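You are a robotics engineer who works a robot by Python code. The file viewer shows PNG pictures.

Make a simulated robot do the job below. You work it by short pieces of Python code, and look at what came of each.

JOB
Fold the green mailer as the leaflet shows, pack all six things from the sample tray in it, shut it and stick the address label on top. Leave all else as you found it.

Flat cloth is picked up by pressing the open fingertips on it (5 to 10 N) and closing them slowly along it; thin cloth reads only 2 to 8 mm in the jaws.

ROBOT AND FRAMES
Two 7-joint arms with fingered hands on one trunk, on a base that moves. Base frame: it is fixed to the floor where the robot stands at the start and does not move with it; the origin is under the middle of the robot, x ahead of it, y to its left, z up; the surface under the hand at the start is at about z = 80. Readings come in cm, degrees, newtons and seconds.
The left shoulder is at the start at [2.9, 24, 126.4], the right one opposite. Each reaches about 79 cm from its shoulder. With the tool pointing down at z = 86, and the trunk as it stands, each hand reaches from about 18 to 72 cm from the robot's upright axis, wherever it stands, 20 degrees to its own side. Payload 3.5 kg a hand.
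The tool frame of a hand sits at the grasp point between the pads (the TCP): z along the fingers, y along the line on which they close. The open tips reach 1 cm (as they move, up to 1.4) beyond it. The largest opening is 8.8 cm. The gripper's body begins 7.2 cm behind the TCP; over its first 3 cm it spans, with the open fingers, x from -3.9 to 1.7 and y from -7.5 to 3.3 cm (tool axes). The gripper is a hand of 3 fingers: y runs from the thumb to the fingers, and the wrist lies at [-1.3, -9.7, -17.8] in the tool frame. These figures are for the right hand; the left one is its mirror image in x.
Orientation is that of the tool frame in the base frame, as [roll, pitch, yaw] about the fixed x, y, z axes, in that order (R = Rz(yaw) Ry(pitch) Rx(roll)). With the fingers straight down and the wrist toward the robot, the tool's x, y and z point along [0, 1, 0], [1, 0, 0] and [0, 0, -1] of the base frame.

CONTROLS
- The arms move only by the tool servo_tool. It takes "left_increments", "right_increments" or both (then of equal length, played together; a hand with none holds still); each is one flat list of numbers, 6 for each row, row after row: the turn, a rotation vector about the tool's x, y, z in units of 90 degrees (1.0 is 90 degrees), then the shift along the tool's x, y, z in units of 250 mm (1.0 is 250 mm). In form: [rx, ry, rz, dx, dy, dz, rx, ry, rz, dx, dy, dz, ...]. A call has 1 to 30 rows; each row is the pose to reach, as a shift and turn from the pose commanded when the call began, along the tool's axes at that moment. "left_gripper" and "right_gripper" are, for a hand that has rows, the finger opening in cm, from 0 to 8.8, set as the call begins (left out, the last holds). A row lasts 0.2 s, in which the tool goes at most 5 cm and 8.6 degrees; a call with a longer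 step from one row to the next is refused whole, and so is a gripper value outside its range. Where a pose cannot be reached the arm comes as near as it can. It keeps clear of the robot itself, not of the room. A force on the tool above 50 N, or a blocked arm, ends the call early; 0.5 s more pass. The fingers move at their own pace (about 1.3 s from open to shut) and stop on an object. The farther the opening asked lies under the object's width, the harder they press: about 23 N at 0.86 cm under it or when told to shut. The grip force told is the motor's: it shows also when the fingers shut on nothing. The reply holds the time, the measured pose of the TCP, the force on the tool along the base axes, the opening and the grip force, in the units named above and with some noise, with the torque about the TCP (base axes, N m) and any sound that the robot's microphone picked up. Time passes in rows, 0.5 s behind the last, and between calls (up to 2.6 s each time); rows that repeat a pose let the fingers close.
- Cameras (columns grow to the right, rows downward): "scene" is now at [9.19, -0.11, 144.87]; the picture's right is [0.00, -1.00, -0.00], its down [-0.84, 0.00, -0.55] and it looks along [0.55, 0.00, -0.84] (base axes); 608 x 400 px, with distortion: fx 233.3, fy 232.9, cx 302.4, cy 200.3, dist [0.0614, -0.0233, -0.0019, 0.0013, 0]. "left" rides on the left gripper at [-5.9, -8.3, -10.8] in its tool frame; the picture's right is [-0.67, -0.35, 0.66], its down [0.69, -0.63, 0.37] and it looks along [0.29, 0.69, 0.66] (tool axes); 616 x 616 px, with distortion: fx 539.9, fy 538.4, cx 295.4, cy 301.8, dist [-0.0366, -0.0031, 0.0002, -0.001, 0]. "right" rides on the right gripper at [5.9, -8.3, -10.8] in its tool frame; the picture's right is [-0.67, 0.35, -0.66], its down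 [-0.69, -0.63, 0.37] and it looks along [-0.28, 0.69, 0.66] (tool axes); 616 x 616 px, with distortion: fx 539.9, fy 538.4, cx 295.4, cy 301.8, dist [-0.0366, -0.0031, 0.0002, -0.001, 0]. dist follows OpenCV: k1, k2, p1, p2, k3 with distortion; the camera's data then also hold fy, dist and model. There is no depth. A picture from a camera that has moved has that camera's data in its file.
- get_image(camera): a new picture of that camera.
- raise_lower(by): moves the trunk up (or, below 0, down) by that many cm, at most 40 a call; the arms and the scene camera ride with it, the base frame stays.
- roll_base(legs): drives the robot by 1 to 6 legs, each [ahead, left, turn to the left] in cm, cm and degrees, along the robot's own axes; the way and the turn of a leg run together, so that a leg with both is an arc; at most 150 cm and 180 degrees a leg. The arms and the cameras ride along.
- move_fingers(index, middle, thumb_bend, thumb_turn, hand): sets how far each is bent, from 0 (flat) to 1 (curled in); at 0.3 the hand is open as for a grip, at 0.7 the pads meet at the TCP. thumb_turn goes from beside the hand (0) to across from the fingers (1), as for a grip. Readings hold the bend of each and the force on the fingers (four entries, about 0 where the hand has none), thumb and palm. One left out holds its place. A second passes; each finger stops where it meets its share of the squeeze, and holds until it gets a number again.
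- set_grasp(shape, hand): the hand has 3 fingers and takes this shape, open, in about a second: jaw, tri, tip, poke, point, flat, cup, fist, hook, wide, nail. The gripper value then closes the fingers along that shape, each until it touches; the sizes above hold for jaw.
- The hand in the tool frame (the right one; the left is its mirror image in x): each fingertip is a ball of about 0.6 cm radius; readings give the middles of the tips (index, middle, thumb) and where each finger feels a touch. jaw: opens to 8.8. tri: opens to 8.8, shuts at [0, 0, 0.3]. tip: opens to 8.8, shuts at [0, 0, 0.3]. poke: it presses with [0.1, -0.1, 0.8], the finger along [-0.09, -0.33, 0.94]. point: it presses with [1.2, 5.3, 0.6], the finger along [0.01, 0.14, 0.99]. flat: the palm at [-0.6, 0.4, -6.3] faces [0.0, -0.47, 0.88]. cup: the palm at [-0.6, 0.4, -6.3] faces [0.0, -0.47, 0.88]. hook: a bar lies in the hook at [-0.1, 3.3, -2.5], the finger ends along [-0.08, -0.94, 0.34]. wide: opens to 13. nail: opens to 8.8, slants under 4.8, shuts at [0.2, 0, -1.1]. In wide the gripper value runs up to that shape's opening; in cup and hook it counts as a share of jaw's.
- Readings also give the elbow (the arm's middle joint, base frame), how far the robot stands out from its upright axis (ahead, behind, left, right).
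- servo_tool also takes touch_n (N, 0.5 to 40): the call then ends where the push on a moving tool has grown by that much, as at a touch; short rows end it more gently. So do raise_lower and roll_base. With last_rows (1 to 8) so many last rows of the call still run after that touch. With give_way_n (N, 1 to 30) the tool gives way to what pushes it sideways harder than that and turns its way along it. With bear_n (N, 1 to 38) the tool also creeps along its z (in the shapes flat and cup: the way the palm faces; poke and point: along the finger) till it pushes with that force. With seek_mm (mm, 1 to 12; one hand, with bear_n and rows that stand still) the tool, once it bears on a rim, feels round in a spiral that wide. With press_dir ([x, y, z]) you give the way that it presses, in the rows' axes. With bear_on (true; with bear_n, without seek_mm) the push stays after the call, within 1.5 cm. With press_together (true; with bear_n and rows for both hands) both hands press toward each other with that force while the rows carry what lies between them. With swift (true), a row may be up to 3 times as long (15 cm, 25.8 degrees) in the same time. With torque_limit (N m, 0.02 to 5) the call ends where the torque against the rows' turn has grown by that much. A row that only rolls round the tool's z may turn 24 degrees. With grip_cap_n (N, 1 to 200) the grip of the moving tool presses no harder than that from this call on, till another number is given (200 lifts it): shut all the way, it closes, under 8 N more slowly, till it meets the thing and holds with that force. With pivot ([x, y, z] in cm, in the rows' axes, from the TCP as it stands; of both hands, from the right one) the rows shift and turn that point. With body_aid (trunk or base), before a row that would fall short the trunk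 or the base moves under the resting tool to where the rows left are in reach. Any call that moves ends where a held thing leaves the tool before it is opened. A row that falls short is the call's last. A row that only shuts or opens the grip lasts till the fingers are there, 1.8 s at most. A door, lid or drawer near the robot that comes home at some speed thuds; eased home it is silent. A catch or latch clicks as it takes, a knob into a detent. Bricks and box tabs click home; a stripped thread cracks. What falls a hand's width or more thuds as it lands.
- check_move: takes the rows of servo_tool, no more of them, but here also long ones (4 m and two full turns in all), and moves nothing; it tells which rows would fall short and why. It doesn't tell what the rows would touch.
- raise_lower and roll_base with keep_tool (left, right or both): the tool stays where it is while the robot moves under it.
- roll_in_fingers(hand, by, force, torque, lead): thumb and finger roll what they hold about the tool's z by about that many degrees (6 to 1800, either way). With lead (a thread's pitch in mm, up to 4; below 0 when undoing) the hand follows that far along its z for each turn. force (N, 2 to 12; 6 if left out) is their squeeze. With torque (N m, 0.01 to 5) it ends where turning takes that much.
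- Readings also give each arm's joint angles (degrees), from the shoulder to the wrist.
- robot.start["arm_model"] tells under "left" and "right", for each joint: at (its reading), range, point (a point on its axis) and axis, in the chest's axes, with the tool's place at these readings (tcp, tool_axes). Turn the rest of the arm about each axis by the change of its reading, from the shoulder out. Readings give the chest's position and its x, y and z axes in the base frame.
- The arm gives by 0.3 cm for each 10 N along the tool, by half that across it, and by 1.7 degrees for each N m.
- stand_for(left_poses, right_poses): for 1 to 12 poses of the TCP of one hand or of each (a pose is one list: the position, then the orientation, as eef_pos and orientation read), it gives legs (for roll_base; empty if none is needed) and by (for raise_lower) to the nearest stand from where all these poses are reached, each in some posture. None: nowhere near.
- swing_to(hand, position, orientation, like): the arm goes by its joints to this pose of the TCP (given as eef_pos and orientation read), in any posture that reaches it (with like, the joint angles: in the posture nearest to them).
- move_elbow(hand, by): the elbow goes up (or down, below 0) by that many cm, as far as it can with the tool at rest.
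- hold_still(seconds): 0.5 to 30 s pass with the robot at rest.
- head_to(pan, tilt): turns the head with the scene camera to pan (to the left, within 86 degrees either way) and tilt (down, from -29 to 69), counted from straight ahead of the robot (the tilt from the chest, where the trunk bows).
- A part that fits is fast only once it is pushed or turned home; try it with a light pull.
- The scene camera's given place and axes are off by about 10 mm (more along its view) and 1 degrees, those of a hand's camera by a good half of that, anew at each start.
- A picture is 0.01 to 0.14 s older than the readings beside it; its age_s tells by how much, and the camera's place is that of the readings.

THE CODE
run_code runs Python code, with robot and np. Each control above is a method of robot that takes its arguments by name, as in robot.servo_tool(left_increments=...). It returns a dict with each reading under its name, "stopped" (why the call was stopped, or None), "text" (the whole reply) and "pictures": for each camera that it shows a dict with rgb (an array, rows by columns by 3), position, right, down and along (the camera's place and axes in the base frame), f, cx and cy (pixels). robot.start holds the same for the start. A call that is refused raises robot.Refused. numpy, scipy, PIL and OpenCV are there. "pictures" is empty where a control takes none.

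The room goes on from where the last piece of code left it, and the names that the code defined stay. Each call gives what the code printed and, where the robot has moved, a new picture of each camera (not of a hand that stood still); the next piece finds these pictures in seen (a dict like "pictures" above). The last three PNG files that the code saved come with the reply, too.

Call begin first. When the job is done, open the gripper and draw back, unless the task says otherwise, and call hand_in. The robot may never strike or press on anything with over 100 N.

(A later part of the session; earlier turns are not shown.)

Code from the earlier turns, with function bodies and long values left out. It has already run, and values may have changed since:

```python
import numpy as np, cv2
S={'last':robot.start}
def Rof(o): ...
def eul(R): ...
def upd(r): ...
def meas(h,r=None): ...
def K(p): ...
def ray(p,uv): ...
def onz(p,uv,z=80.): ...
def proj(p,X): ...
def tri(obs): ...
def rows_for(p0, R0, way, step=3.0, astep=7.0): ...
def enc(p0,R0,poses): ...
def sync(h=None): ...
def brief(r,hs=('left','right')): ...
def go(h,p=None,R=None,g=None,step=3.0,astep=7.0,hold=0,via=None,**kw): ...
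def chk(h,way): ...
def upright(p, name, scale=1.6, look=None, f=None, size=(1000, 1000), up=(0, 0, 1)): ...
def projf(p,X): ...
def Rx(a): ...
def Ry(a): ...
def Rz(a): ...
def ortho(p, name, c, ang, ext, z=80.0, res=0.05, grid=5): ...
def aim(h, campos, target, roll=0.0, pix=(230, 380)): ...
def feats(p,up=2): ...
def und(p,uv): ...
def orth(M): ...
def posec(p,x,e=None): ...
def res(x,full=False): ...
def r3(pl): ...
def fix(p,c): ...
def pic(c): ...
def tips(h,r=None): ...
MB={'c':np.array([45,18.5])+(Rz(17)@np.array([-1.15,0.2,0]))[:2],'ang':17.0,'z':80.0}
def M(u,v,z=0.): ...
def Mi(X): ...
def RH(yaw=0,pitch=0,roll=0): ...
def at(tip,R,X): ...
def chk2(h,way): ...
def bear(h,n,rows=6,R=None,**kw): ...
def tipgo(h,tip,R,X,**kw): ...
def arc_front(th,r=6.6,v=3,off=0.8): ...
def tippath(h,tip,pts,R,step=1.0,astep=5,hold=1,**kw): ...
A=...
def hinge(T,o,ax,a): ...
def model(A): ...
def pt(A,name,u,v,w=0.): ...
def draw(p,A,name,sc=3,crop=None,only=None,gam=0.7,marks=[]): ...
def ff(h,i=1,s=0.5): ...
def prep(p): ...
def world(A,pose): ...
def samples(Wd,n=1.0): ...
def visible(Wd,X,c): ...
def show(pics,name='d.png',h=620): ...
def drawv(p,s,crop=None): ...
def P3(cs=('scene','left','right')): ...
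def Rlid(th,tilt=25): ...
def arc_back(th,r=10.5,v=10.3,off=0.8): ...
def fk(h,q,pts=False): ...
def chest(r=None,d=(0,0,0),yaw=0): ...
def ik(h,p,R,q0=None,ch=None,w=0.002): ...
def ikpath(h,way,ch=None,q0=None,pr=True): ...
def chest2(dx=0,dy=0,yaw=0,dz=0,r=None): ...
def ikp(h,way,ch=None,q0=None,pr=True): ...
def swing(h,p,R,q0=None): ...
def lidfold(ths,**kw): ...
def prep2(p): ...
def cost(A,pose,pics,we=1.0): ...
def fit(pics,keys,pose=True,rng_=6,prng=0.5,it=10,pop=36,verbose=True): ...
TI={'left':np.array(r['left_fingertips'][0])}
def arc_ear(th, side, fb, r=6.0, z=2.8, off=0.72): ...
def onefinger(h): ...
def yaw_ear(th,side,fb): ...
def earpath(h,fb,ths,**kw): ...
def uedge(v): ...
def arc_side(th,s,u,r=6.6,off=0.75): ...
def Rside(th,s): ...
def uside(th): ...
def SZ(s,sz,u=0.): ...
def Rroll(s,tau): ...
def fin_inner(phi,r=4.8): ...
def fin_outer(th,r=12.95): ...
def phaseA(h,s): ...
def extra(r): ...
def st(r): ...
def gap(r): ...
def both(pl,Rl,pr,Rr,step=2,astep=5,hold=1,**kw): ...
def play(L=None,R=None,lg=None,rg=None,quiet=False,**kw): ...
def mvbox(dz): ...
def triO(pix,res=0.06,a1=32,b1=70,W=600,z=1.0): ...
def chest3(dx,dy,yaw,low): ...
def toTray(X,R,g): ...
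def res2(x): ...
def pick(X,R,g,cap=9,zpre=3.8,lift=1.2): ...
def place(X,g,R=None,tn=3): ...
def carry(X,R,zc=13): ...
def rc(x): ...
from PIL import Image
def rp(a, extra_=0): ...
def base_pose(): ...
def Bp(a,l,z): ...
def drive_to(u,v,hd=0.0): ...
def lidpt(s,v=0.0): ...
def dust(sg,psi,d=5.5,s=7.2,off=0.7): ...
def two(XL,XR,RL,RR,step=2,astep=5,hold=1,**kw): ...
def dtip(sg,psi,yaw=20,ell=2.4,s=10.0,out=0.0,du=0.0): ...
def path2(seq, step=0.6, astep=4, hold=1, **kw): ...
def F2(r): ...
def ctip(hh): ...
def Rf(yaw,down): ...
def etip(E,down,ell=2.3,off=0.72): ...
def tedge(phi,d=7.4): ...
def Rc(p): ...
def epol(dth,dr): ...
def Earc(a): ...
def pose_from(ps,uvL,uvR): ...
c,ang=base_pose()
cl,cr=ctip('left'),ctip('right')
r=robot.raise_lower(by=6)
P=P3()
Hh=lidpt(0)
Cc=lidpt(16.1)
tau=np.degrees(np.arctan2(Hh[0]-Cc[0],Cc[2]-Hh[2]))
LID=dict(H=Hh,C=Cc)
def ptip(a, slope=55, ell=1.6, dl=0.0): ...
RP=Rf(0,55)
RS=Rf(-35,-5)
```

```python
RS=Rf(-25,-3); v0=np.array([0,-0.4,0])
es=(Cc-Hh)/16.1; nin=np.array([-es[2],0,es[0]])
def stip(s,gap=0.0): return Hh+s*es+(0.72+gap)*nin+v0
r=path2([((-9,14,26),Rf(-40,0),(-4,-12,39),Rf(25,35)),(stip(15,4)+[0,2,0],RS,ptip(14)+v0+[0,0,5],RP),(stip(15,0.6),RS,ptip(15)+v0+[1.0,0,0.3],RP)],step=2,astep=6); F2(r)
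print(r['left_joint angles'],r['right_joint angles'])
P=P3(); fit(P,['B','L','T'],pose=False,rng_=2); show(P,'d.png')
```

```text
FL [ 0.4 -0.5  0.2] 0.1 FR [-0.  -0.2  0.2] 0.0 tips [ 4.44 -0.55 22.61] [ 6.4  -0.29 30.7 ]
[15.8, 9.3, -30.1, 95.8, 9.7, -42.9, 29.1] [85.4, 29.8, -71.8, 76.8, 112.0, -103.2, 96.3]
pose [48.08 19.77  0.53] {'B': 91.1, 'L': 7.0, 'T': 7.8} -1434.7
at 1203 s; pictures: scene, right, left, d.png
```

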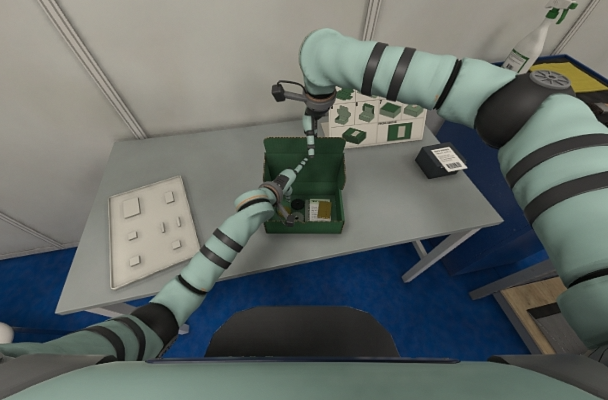

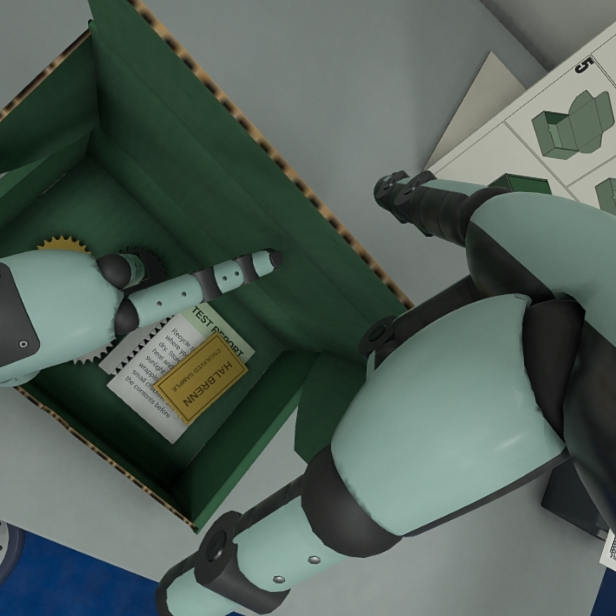

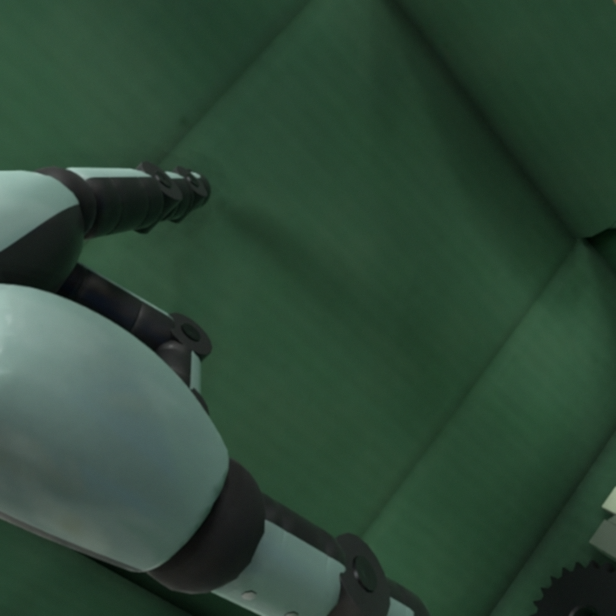

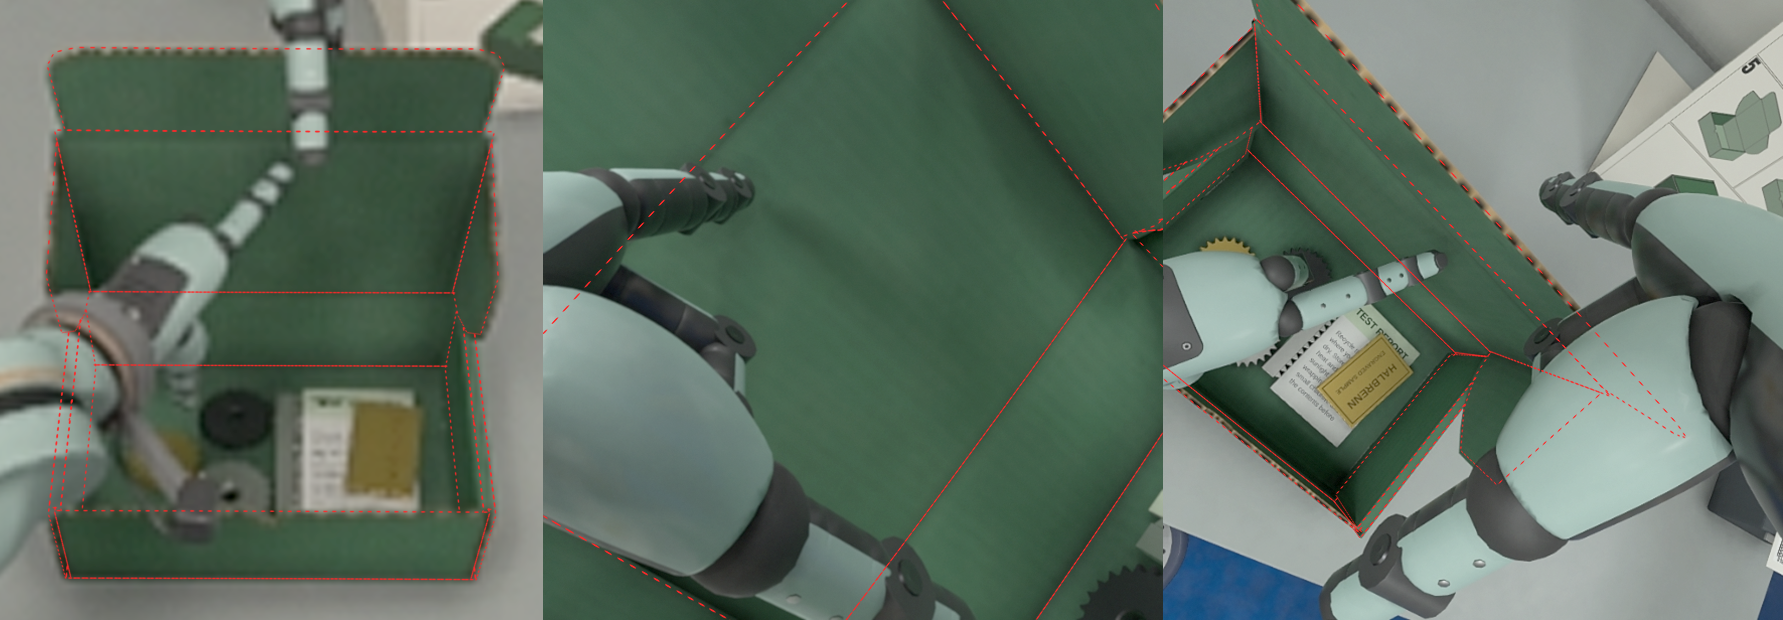

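```python
sh=np.array([-0.5,0,-0.1])+v0
seq=[(stip(15,0.2),RS,ptip(15)+v0,RP)]+[(None,None,ptip(a,dl=0.5)+sh,RP) for a in (20,30,40,50,60)]
r=path2(seq,step=0.4); F2(r)
P=P3(); A.update(T=48,L=9); fit(P,['B','L','T'],pose=True,rng_=6,prng=0.3); show(P,'d.png')
```

```text
FL [-3.9  1.3 -0.8] 4.2 FR [0.9 0.6 4.8] 4.9 tips [ 4.61 -0.53 22.63] [ 0.71 -0.28 27.63]
pose [48.04 19.73  0.74] {'B': 91.4, 'L': 8.1, 'T': 45.0} -1149.3
at 1207 s; pictures: scene, right, d.png
```

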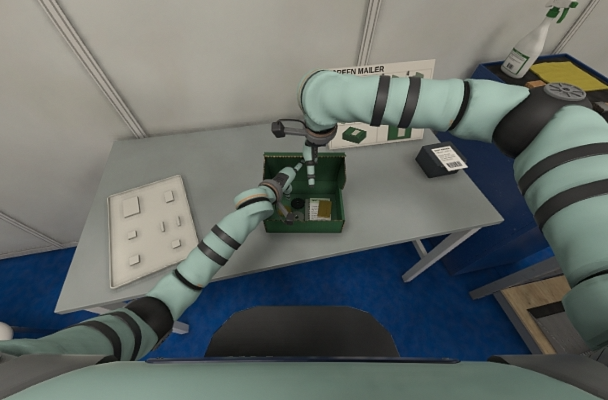

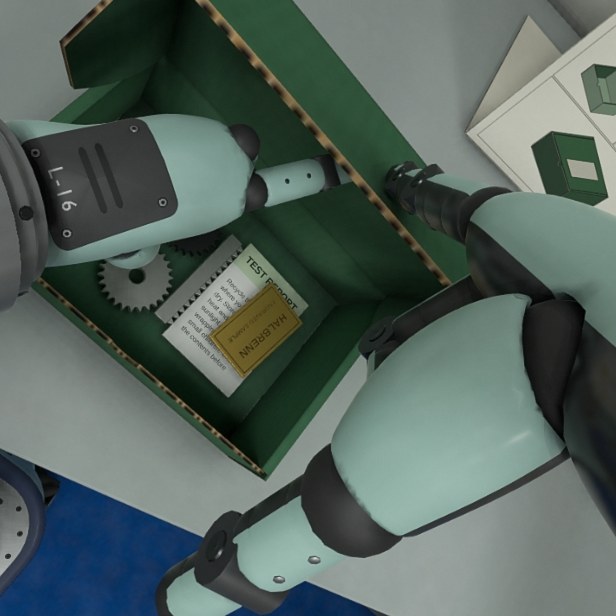

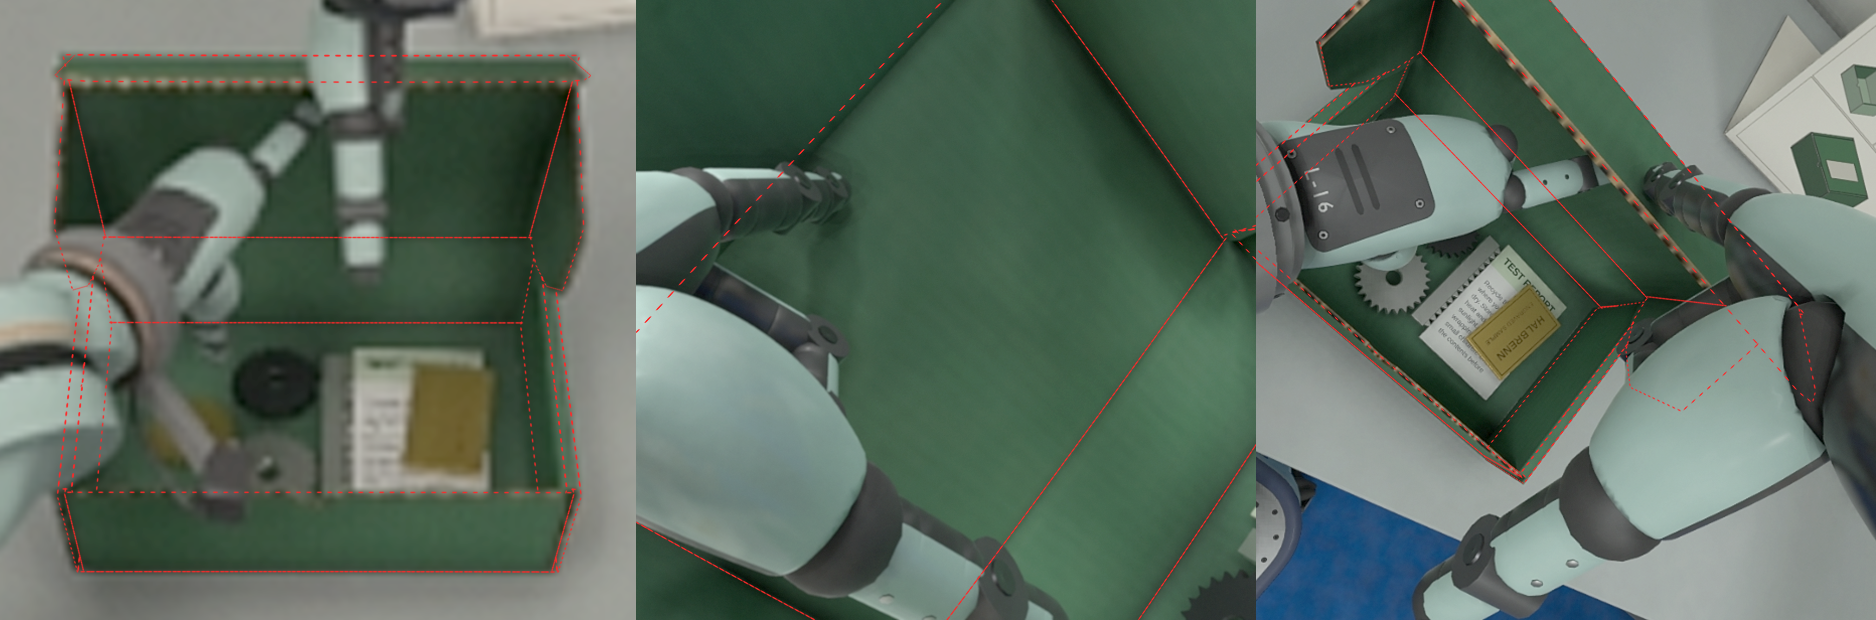

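```python
seq=[(stip(13.5,0.2),RS,ptip(68,dl=0.5)+sh,RP),(stip(12.2,0.2),RS,ptip(80,dl=0.5)+sh,RP),(stip(11.2,0.2),RS,ptip(92,dl=0.5)+sh,RP),(stip(10.8,0.3),RS,ptip(104,dl=0.5)+sh,RP),(stip(10.8,0.5),RS,ptip(117,dl=0.45)+sh,RP)]
r=path2(seq,step=0.5,hold=0); F2(r)
P=P3()
seq=[(None,None,ptip(100,dl=0.0)+sh,RP),(None,None,ptip(80,dl=-0.5)+sh,RP),(None,None,ptip(70,dl=-2.5)+sh,RP)]
r=path2(seq,step=0.9,hold=0); F2(r)
A.update(T=104); fit(P,['B','L','T'],pose=False,rng_=6); show(P,'e.png')
P=P3(); A.update(T=70); fit(P,['B','L','T'],pose=True,rng_=8,prng=0.3); show(P,'d.png')
```

```text
FL [ 2.6 -0.1 -4. ] 0.0 FR [-4.7  0.7 10.9] 11.7 tips [ 5.23 -0.43 18.25] [ 0.11 -0.32 22.19]
FL [-0.6  0.1 -0.2] 0.0 FR [-0.1 -0.2  0.8] 0.1 tips [ 5.14 -0.4  18.49] [ 0.97 -0.49 28.98]
pose [48.04 19.73  0.74] {'B': 91.2, 'L': 8.1, 'T': 105.2} -885.5
pose [48.73 19.69  0.7 ] {'B': 97.3, 'L': 0.5, 'T': 39.3} -1145.0
at 1213 s; pictures: scene, right, left, e.png, d.png
```

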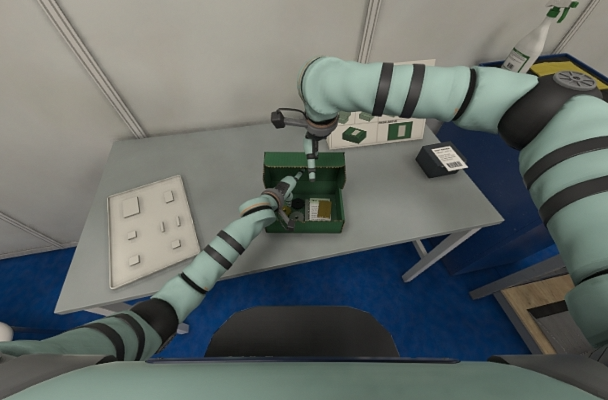

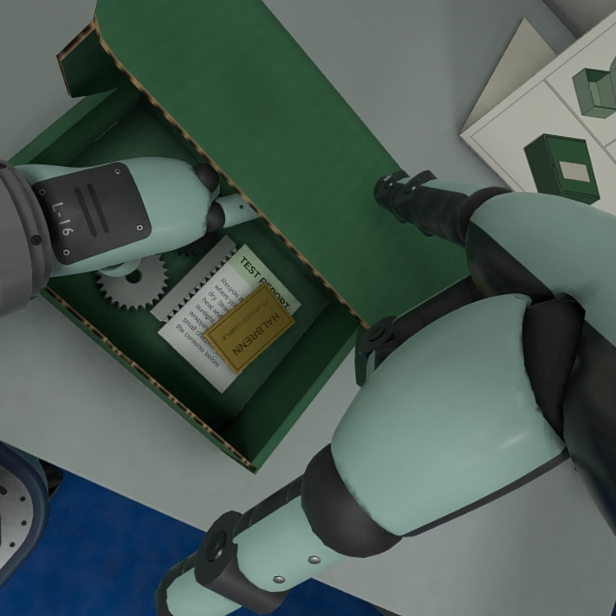

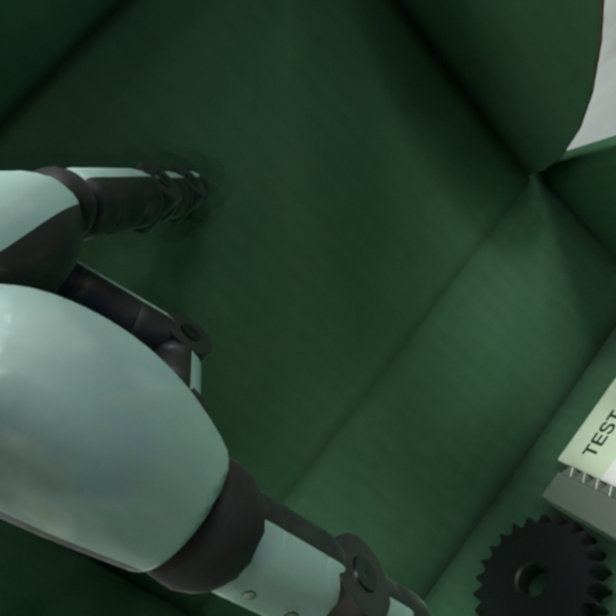

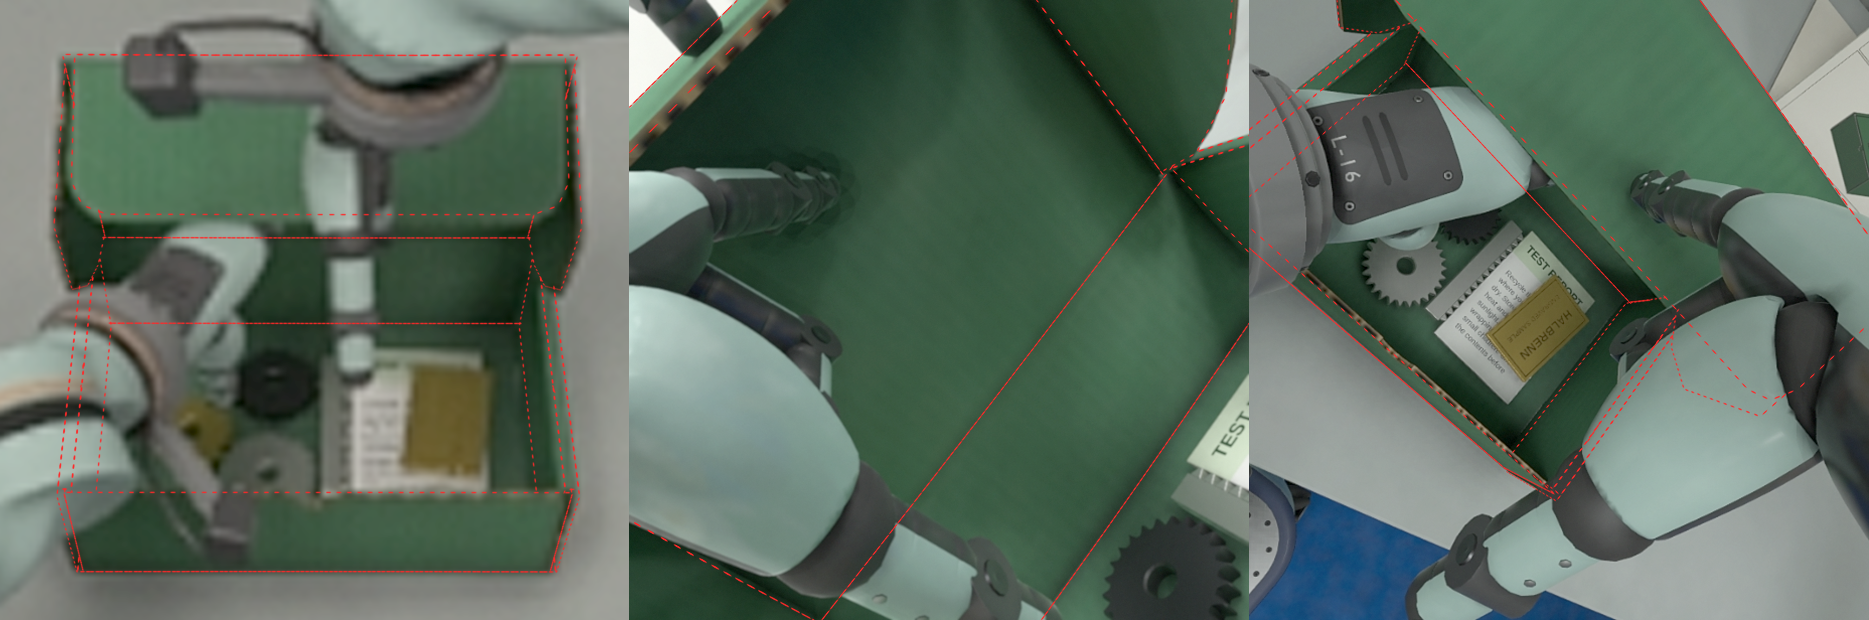

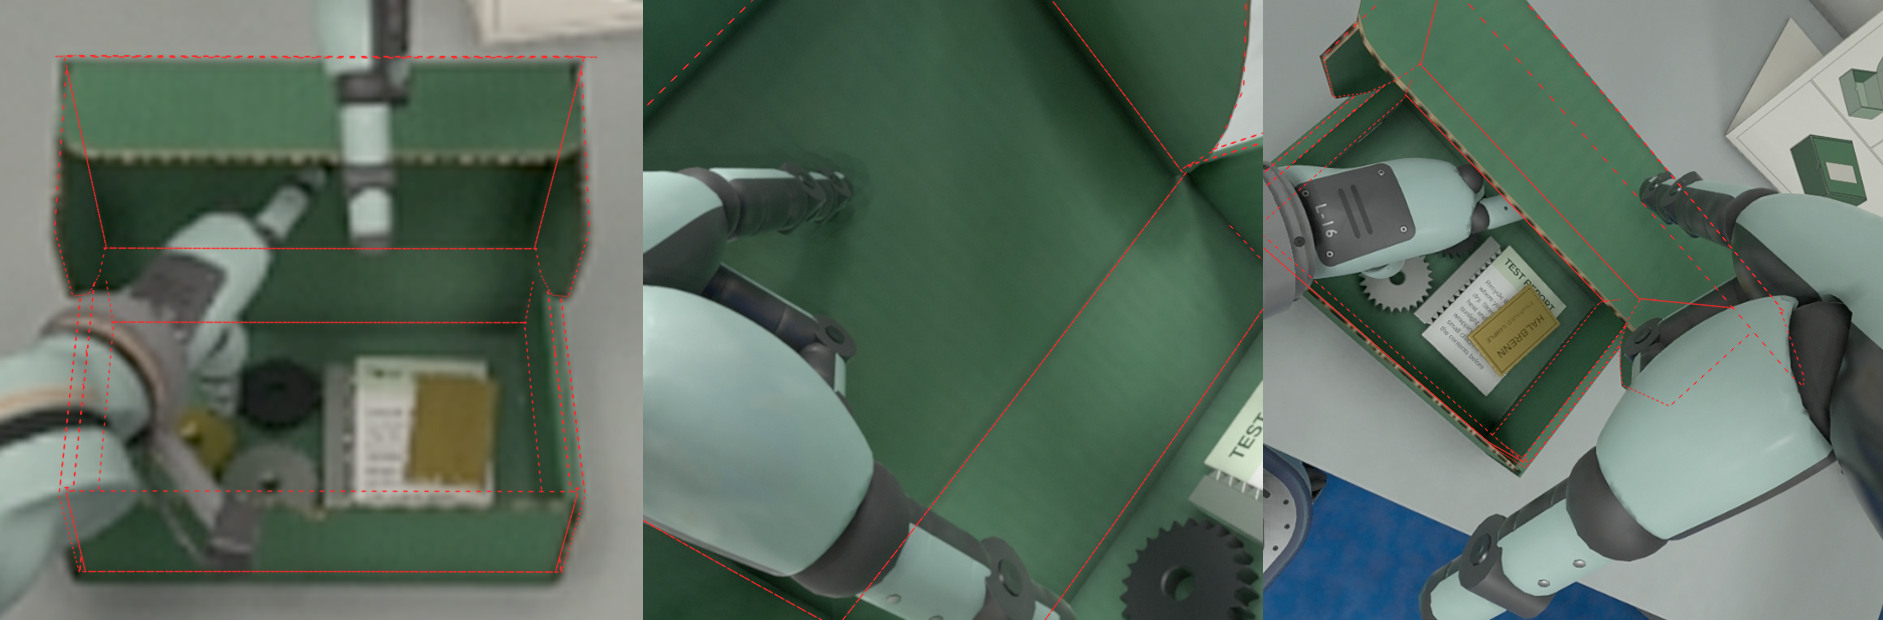

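```python
MB.update(c=np.array([48.04,19.73]),ang=0.74); A.update(B=91.2,L=8,T=72)
cl,cr=ctip('left'),ctip('right')
r=path2([(cl+[-3,1.4,0.6],None,cr+[0,0,4],None),(cl+[-9,4,1.2],None,cr+[-1,-5,6],Rf(15,45))],step=1.2,hold=0); F2(r)
r=path2([((-8,14,23),Rf(-45,5),(-2,-15,32),Rf(40,25)),((-3,24,26),Rf(-70,10),(-3,-24,26),Rf(70,10))],step=2.5,astep=6); F2(r)
print(r['left_joint angles'],r['right_joint angles'])
P=P3(); fit(P,['F','B','L','T','Dl','Dr'],pose=True,rng_=5,prng=0.2); show(P,'d.png')
```

```text
FL [ 1.  -0.2  0.5] 0.1 FR [-0.3  0.1 -0.5] 0.1 tips [-3.78  3.31 19.64] [ 0.05 -5.23 35.17]
FL [0.  0.8 0.1] 0.0 FR [-0.2 -0.2 -0.1] 0.0 tips [-3.09 24.3  25.83] [ -2.96 -24.01  26.19]
[84.7, 70.0, -128.6, 81.4, 9.2, 51.7, 38.8] [27.8, 62.7, -31.5, 78.8, 141.7, -70.7, -58.0]
pose [47.99 19.76  0.43] {'F': 92.4, 'B': 87.3, 'L': 14.6, 'T': 64.8, 'Dl': 88.1, 'Dr': 88.7} -2084.2
at 1218 s; pictures: scene, right, left, d.png
```

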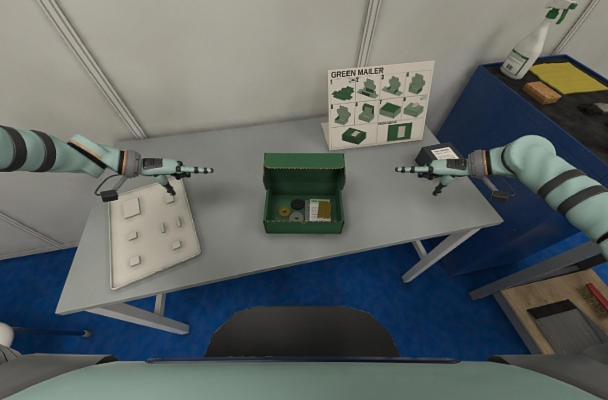

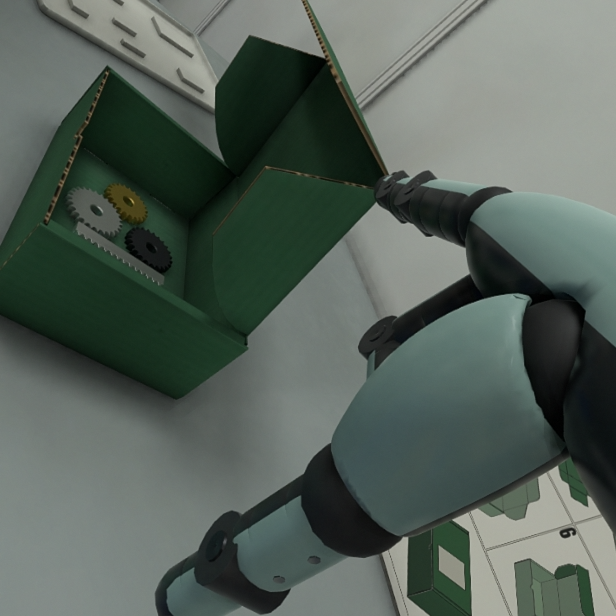

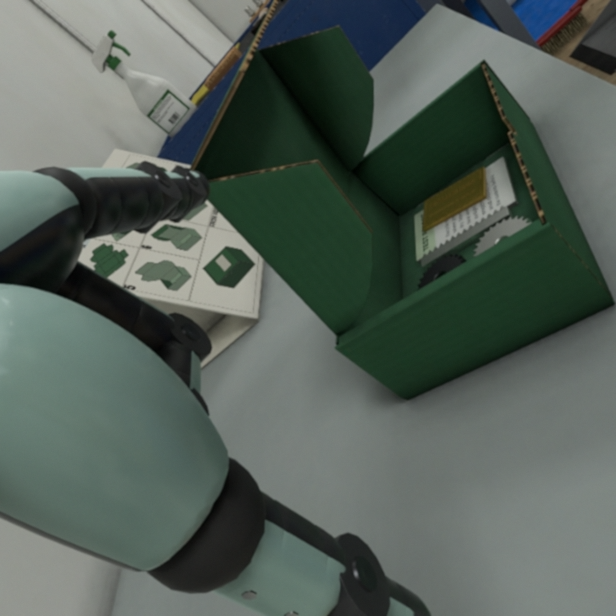

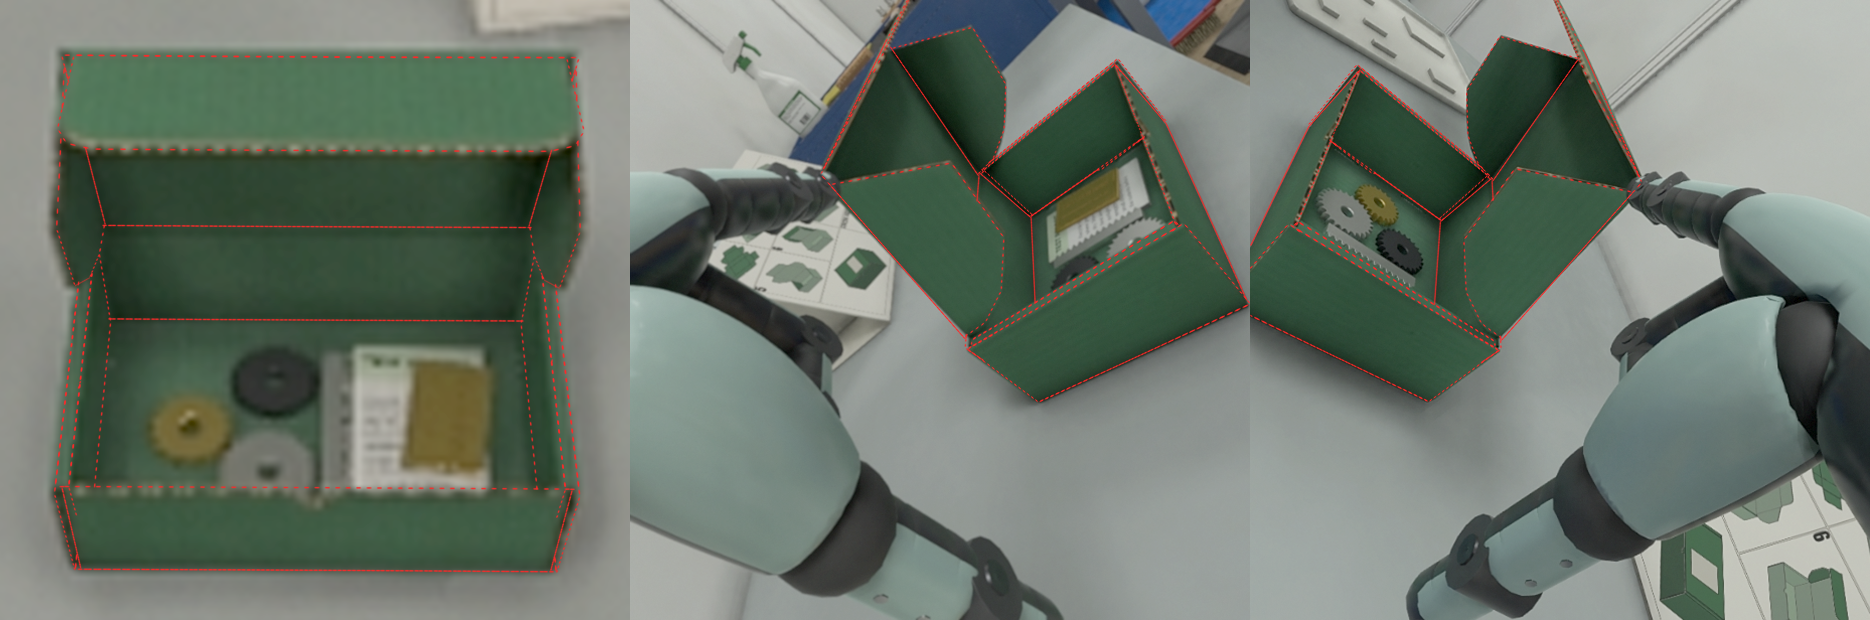

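```python
Rq=Rf(-80,45); pq=at(TI['left'],Rq,M(-2,26,34))
r=go('left',pq,Rq,step=3,quiet=True)
r=swing('left',pq,Rq,[35,55,-25,75,130,-80,-40]); r=S['last']; print(r['left_joint angles'],r['left_elbow'],r['stopped'])
r=drive_to(-48.5,0)
Hh=lidpt(0)
def ltip(al,s,v=2.0,dl=0.0,H=None):
    H=Hh if H is None else H
    a=np.radians(al); return np.array([H[0],v,H[2]])+s*np.array([-np.cos(a),0,np.sin(a)])+(0.72-dl)*np.array([np.sin(a),0,np.cos(a)])
def ttip(al,phi,d=5.0,v=0.0,dl=0.0,H=None):
    H=Hh if H is None else H
    a=np.radians(al); b=np.radians(al-phi)
    return np.array([H[0],v,H[2]])+16.1*np.array([-np.cos(a),0,np.sin(a)])+d*np.array([-np.cos(b),0,np.sin(b)])+(0.72-dl)*np.array([np.sin(b),0,np.cos(b)])
RLd=Rf(-85,55); RT=Rf(18,18)
chk2('left',[(at(TI['left'],RLd,M(*X)),RLd) for X in [ltip(78,14.5,dl=-2)+[0,0,6],ltip(78,14.5,dl=-2),ltip(55,14.5),ltip(35,14.5),ltip(35,6.5),ltip(22,6.5),ltip(0,13)]])
chk2('right',[(at(TI['right'],RT,M(*X)),RT) for X in [ttip(34,60)+[-2,-10,2],ttip(34,60),ttip(34,110),ttip(22,110),ttip(22,110)+[-5,0,1]]])
```

```text
swing q [  58.   65.  -42.   81.  132. -109.  -20.] 0.0 0.0 elb [-29.  47.  49.]
L pos [45.4, 54.08, 114.61] ori [-162.9, 0.0, 10.2] F [0.0, -0.4, -0.2] w 11.61 gf 0.1
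[58.6, 65.4, -42.9, 80.8, 132.4, -108.1, -20.5]
[58.6, 65.4, -42.9, 80.8, 132.4, -108.1, -20.5] [18.67, 66.9, 130.2] None
robot at [-48.1  -0.4] hd 0.3 None
every row is in reach
every row is in reach
at 1225 s; pictures: scene, right, left
```

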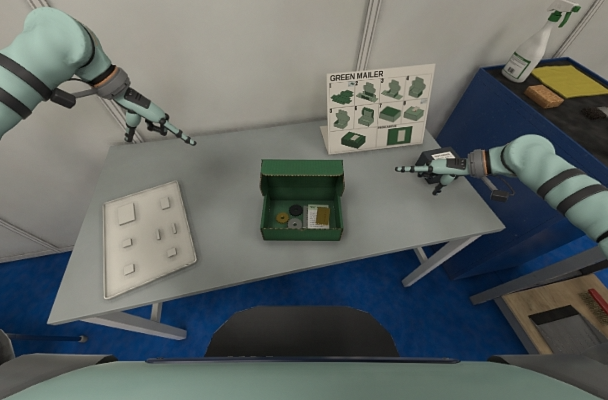

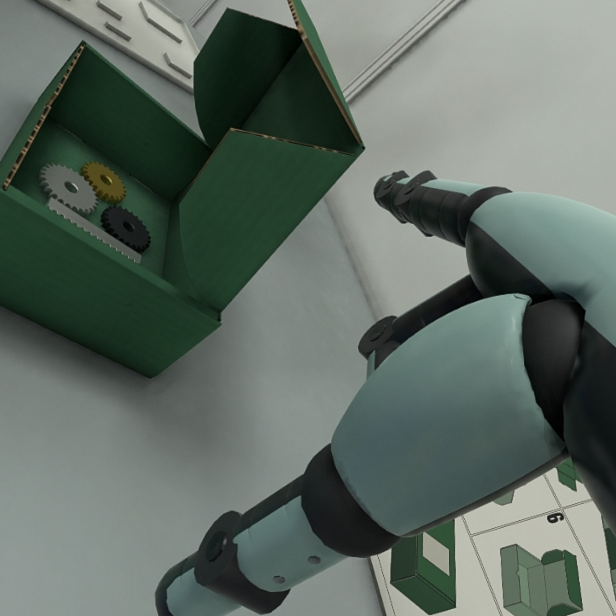

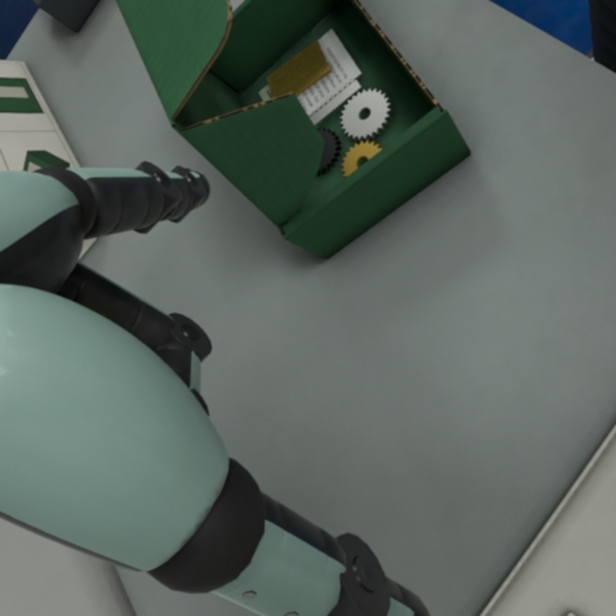

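```python
P=P3(); fit(P,['F','B','L','T'],pose=True,rng_=2,prng=0.2)
Hh=lidpt(0); al0=np.degrees(np.arctan2(lidpt(10)[2]-Hh[2],Hh[0]-lidpt(10)[0])); print(Hh,al0)
r=path2([(ltip(al0,14.5,dl=-2)+[0,6,9],RLd,(-6,-24,20),Rf(65,12)),(ltip(al0,14.5,dl=-2)+[0,0,4],RLd,None,None),(ltip(al0,14.5,dl=-1.2),RLd,None,None)],step=2); F2(r)
Hm=np.array([8.1,0,8.2])
r=path2([(ltip(a,14.5,H=Hm),RLd,None,None) for a in (76,70,64,58,53)],step=0.6); F2(r)
P=P3(); A.update(B=92,L=33); fit(P,['B','L','T'],pose=False,rng_=5); show(P,'d.png')
```

```text
pose [48.12 19.84  0.44] {'F': 92.4, 'B': 87.1, 'L': 14.1, 'T': 65.2} -1824.3
[8.61 0.   8.19] 78.81256751517219
FL [ 0.2  0.3 -0.3] 0.0 FR [ 1.  -0.   0.3] 0.1 tips [ 7.44  2.25 22.84] [ -6.31 -23.84  20.45]
FL [ 1.3 -0.3  2.1] 2.1 FR [ 0.2 -0.2 -0.3] 0.0 tips [ 0.32  2.19 20.31] [ -6.29 -23.83  20.47]
pose [48.12 19.84  0.44] {'B': 91.5, 'L': 33.0, 'T': 65.9} -1708.3
at 1233 s; pictures: scene, right, left
```

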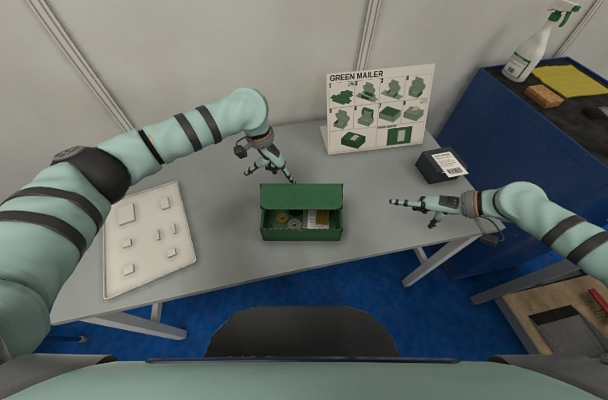

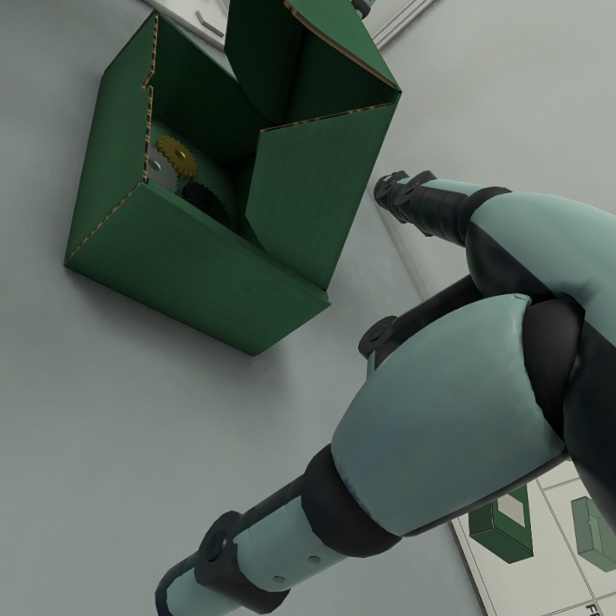

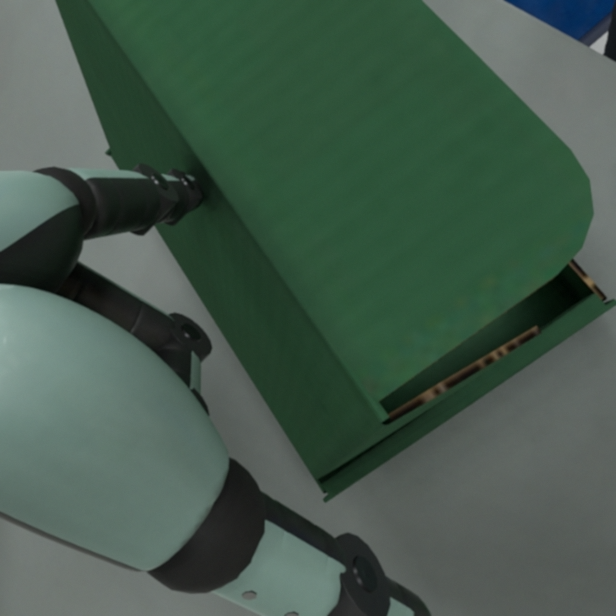

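```python
Hm=np.array([8.0,0,8.2])
r=path2([(ltip(a,s,H=Hm,dl=dl),RLd,None,None) for a,s,dl in ((48,14.5,0.1),(43,14.2,0.2),(39,13.5,0.3),(38,10,0.35),(37.5,7.5,0.45))],step=0.7); F2(r)
r=path2([(None,None,(-17,-12,19),Rf(40,18)),(None,None,ttip(37,64,dl=-2.0,H=Hm)+[-1,0,0],RT)],step=2,astep=6); F2(r)
P=P3(); A.update(B=90,L=53); fit(P,['B','L','T'],pose=True,rng_=4,prng=0.2); show(P,'d.png'); print(lidpt(0),lidpt(16.1),pt(A,'T',39.8,0))
```

```text
FL [-0.4  0.5  3.1] 2.6 FR [ 0.2 -0.2  0.2] 0.0 tips [ 2.13  1.91 13.04] [ -6.3  -23.85  20.47]
FL [-0.2 -0.5  2.9] 2.2 FR [ 0.2 -0.9  0.4] 0.0 tips [ 2.24  2.07 13.08] [-11.48   0.18  18.18]
pose [48.09 19.97  0.63] {'B': 89.9, 'L': 53.3, 'T': 70.5} -1414.9
[8.22 0.   8.2 ] [-4.68  0.   17.84] [-10.83   0.    13.74]
at 1241 s; pictures: scene, right, left
```

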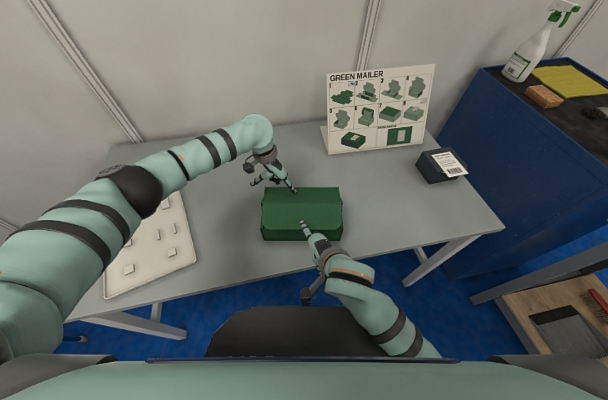

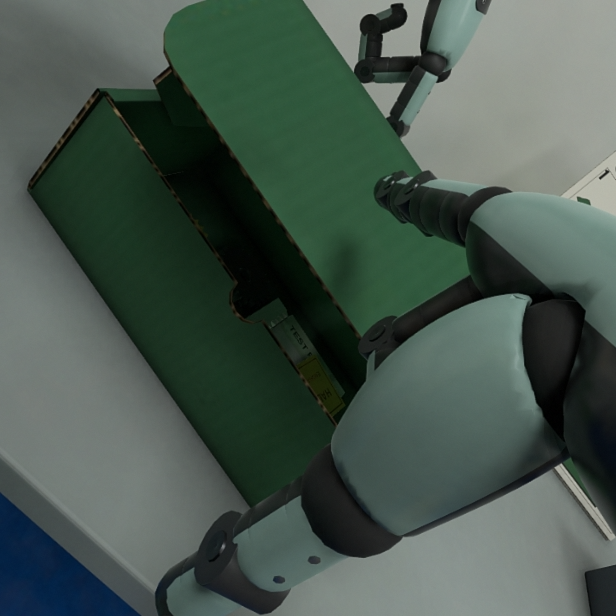

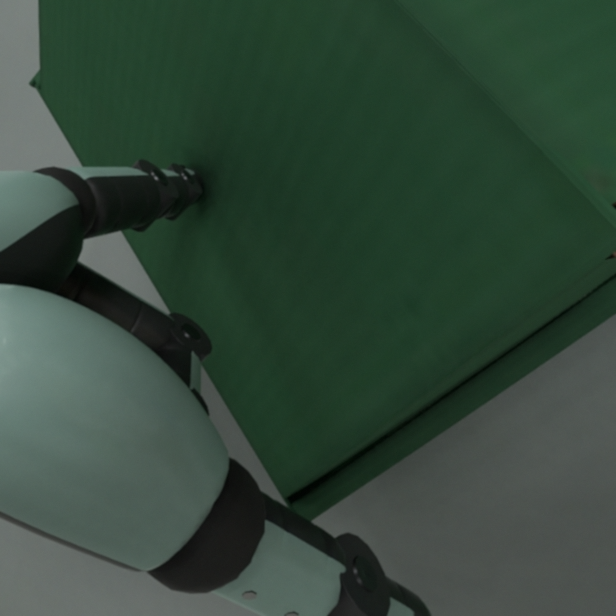

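```python
Hm=np.array([8.2,0,8.2])
cl=ctip('left'); print(cl,ltip(36.8,7.7,dl=0.3,H=Hm))
dL=cl-ltip(36.8,7.7,H=Hm); print(dL)
def Lt(al,s=7.7,ex=0.0): return ltip(al,s,H=Hm,dl=ex)+dL
seq=[(Lt(34.5),None,ttip(34.5,64,H=Hm),RT)]+[(None,None,ttip(34.5,f,H=Hm,dl=dl),RT) for f,dl in ((72,0.05),(82,0.15),(92,0.25))]
r=path2(seq,step=0.5); F2(r)
P=P3(); A.update(L=55.5,T=92); fit(P,['F','B','L','T'],pose=True,rng_=3,prng=0.15); show(P,'f1.png'); print(lidpt(0),lidpt(16.1),pt(A,'T',39.8,0),pt(A,'F',-16.3,3))
```

```text
[ 2.25  1.87 12.98] [ 2.29  2.   13.15]
[-0.21 -0.13 -0.41]
FL [0.7 0.2 2. ] 2.0 FR [-2.9 -0.3  1.7] 3.6 tips [ 2.19  2.13 12.72] [-8.1   0.02 13.52]
pose [48.07 19.87  0.72] {'F': 86.1, 'B': 91.2, 'L': 54.6, 'T': 94.6} -1338.1
[8.04 0.   8.2 ] [-5.27  0.   17.26] [-8.94  0.   10.83] [-8.76  3.    8.18]
at 1244 s; pictures: scene, right
```

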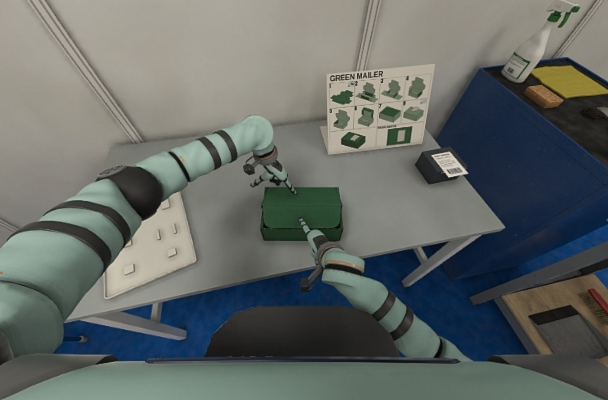

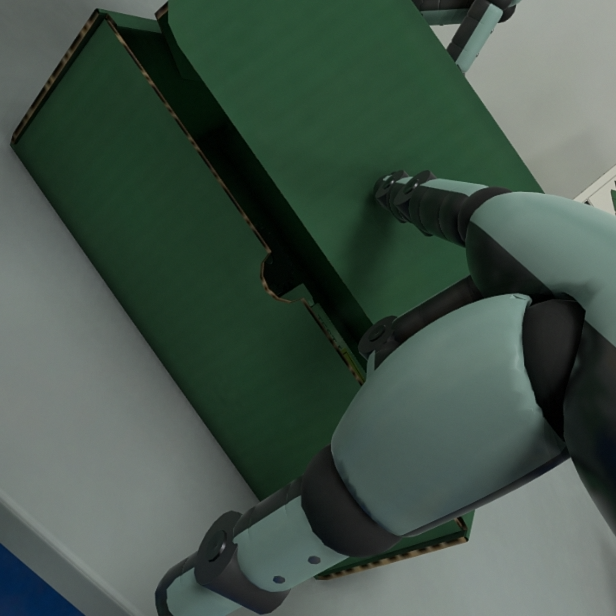

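```python
import os; print(os.getcwd(), [f for f in os.listdir('.') if f.endswith('.png')][:50])
show([P[2]],'g1.png',h=900)
```

```text
/workdir/runs/start0 ['leaf2.png', 'ref.png', 'leaf1.png', 'tips.png', 'c2.png', 'c.png', 'd0.png', 'd.png', 'scene0.png', 'e.png', 'leaf0.png', 'leaf4.png', 'leaf3.png', 'f1.png', 'o.png', 't1.png']
at 1244 s; pictures: g1.png
```

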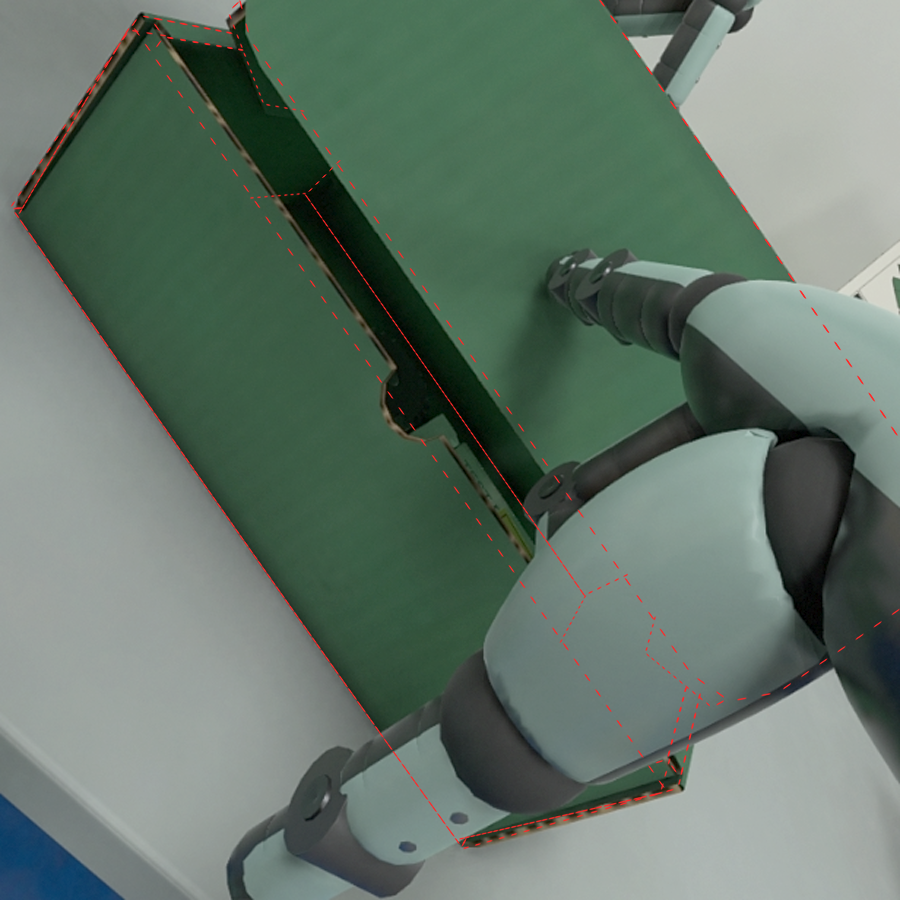

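```python
A['F']=92.4
H2=np.array([8.1,0,8.2])
Tt=lambda al,f,dl=0.2: ttip(al,f,d=4.7,dl=dl,H=H2)
print(ctip('right'),Tt(34.2,96,0.1),ctip('left'),Lt(34.5))
seq=[(Lt(33),None,Tt(33,104),RT),(Lt(31.5),None,Tt(31.2,112),RT),(Lt(27),None,Tt(26.5,112),RT),(Lt(22.3),None,Tt(21.8,111),RT)]
r=path2(seq,step=0.62,hold=0); F2(r)
pA=fix(r['pictures']['right'],'right') if 'right' in r['pictures'] else None
ok=np.linalg.norm(r['left_contact_force'])<7 and Mi(tips('left')[0])[2]<ctip('left')[2]+0.6 and not r['stopped']
print('ok',ok,ctip('left'),ctip('right'))
if ok:
    cr=ctip('right')
    seq=[(Lt(21.5),None,cr+[-1.3,0,0.1],RT),(Lt(14,8.6,0.2),None,cr+[-3.2,-0.6,0.8],RT),(Lt(7,10.2,0.3),None,cr+[-5,-1.5,1.8],RT),(Lt(1.5,12,0.25),None,cr+[-6.5,-2.5,3],RT)]
    r=path2(seq,step=0.8,hold=1); F2(r); print(ctip('left'))
Image.fromarray(pA['rgb']).save('h1.png')
```

```text
[-8.13  0.11 13.35] [-7.98  0.   13.4 ] [ 2.07  1.96 12.75] [ 2.05  1.87 12.75]
FL [1.9 0.1 1.2] 1.8 FR [-4.2  1.2  1. ] 3.7 tips [ 1.25  2.02 11.5 ] [-7.33  0.34  9.34]
ok True [ 1.13  1.87 11.38] [-7.43  0.    9.49]
FL [ 1.8 -0.2  2.6] 1.9 FR [ 0.5 -0.7  0.3] 0.0 tips [-3.81  2.08  8.51] [-13.93  -2.47  12.56]
[-4.    1.87  8.57]
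Traceback (most recent call last):
  File "code170", line 14, in <module>
    Image.fromarray(pA['rgb']).save('h1.png')
                    ~~^^^^^^^
TypeError: 'NoneType' object is not subscriptable
at 1249 s; pictures: scene, right, left
```

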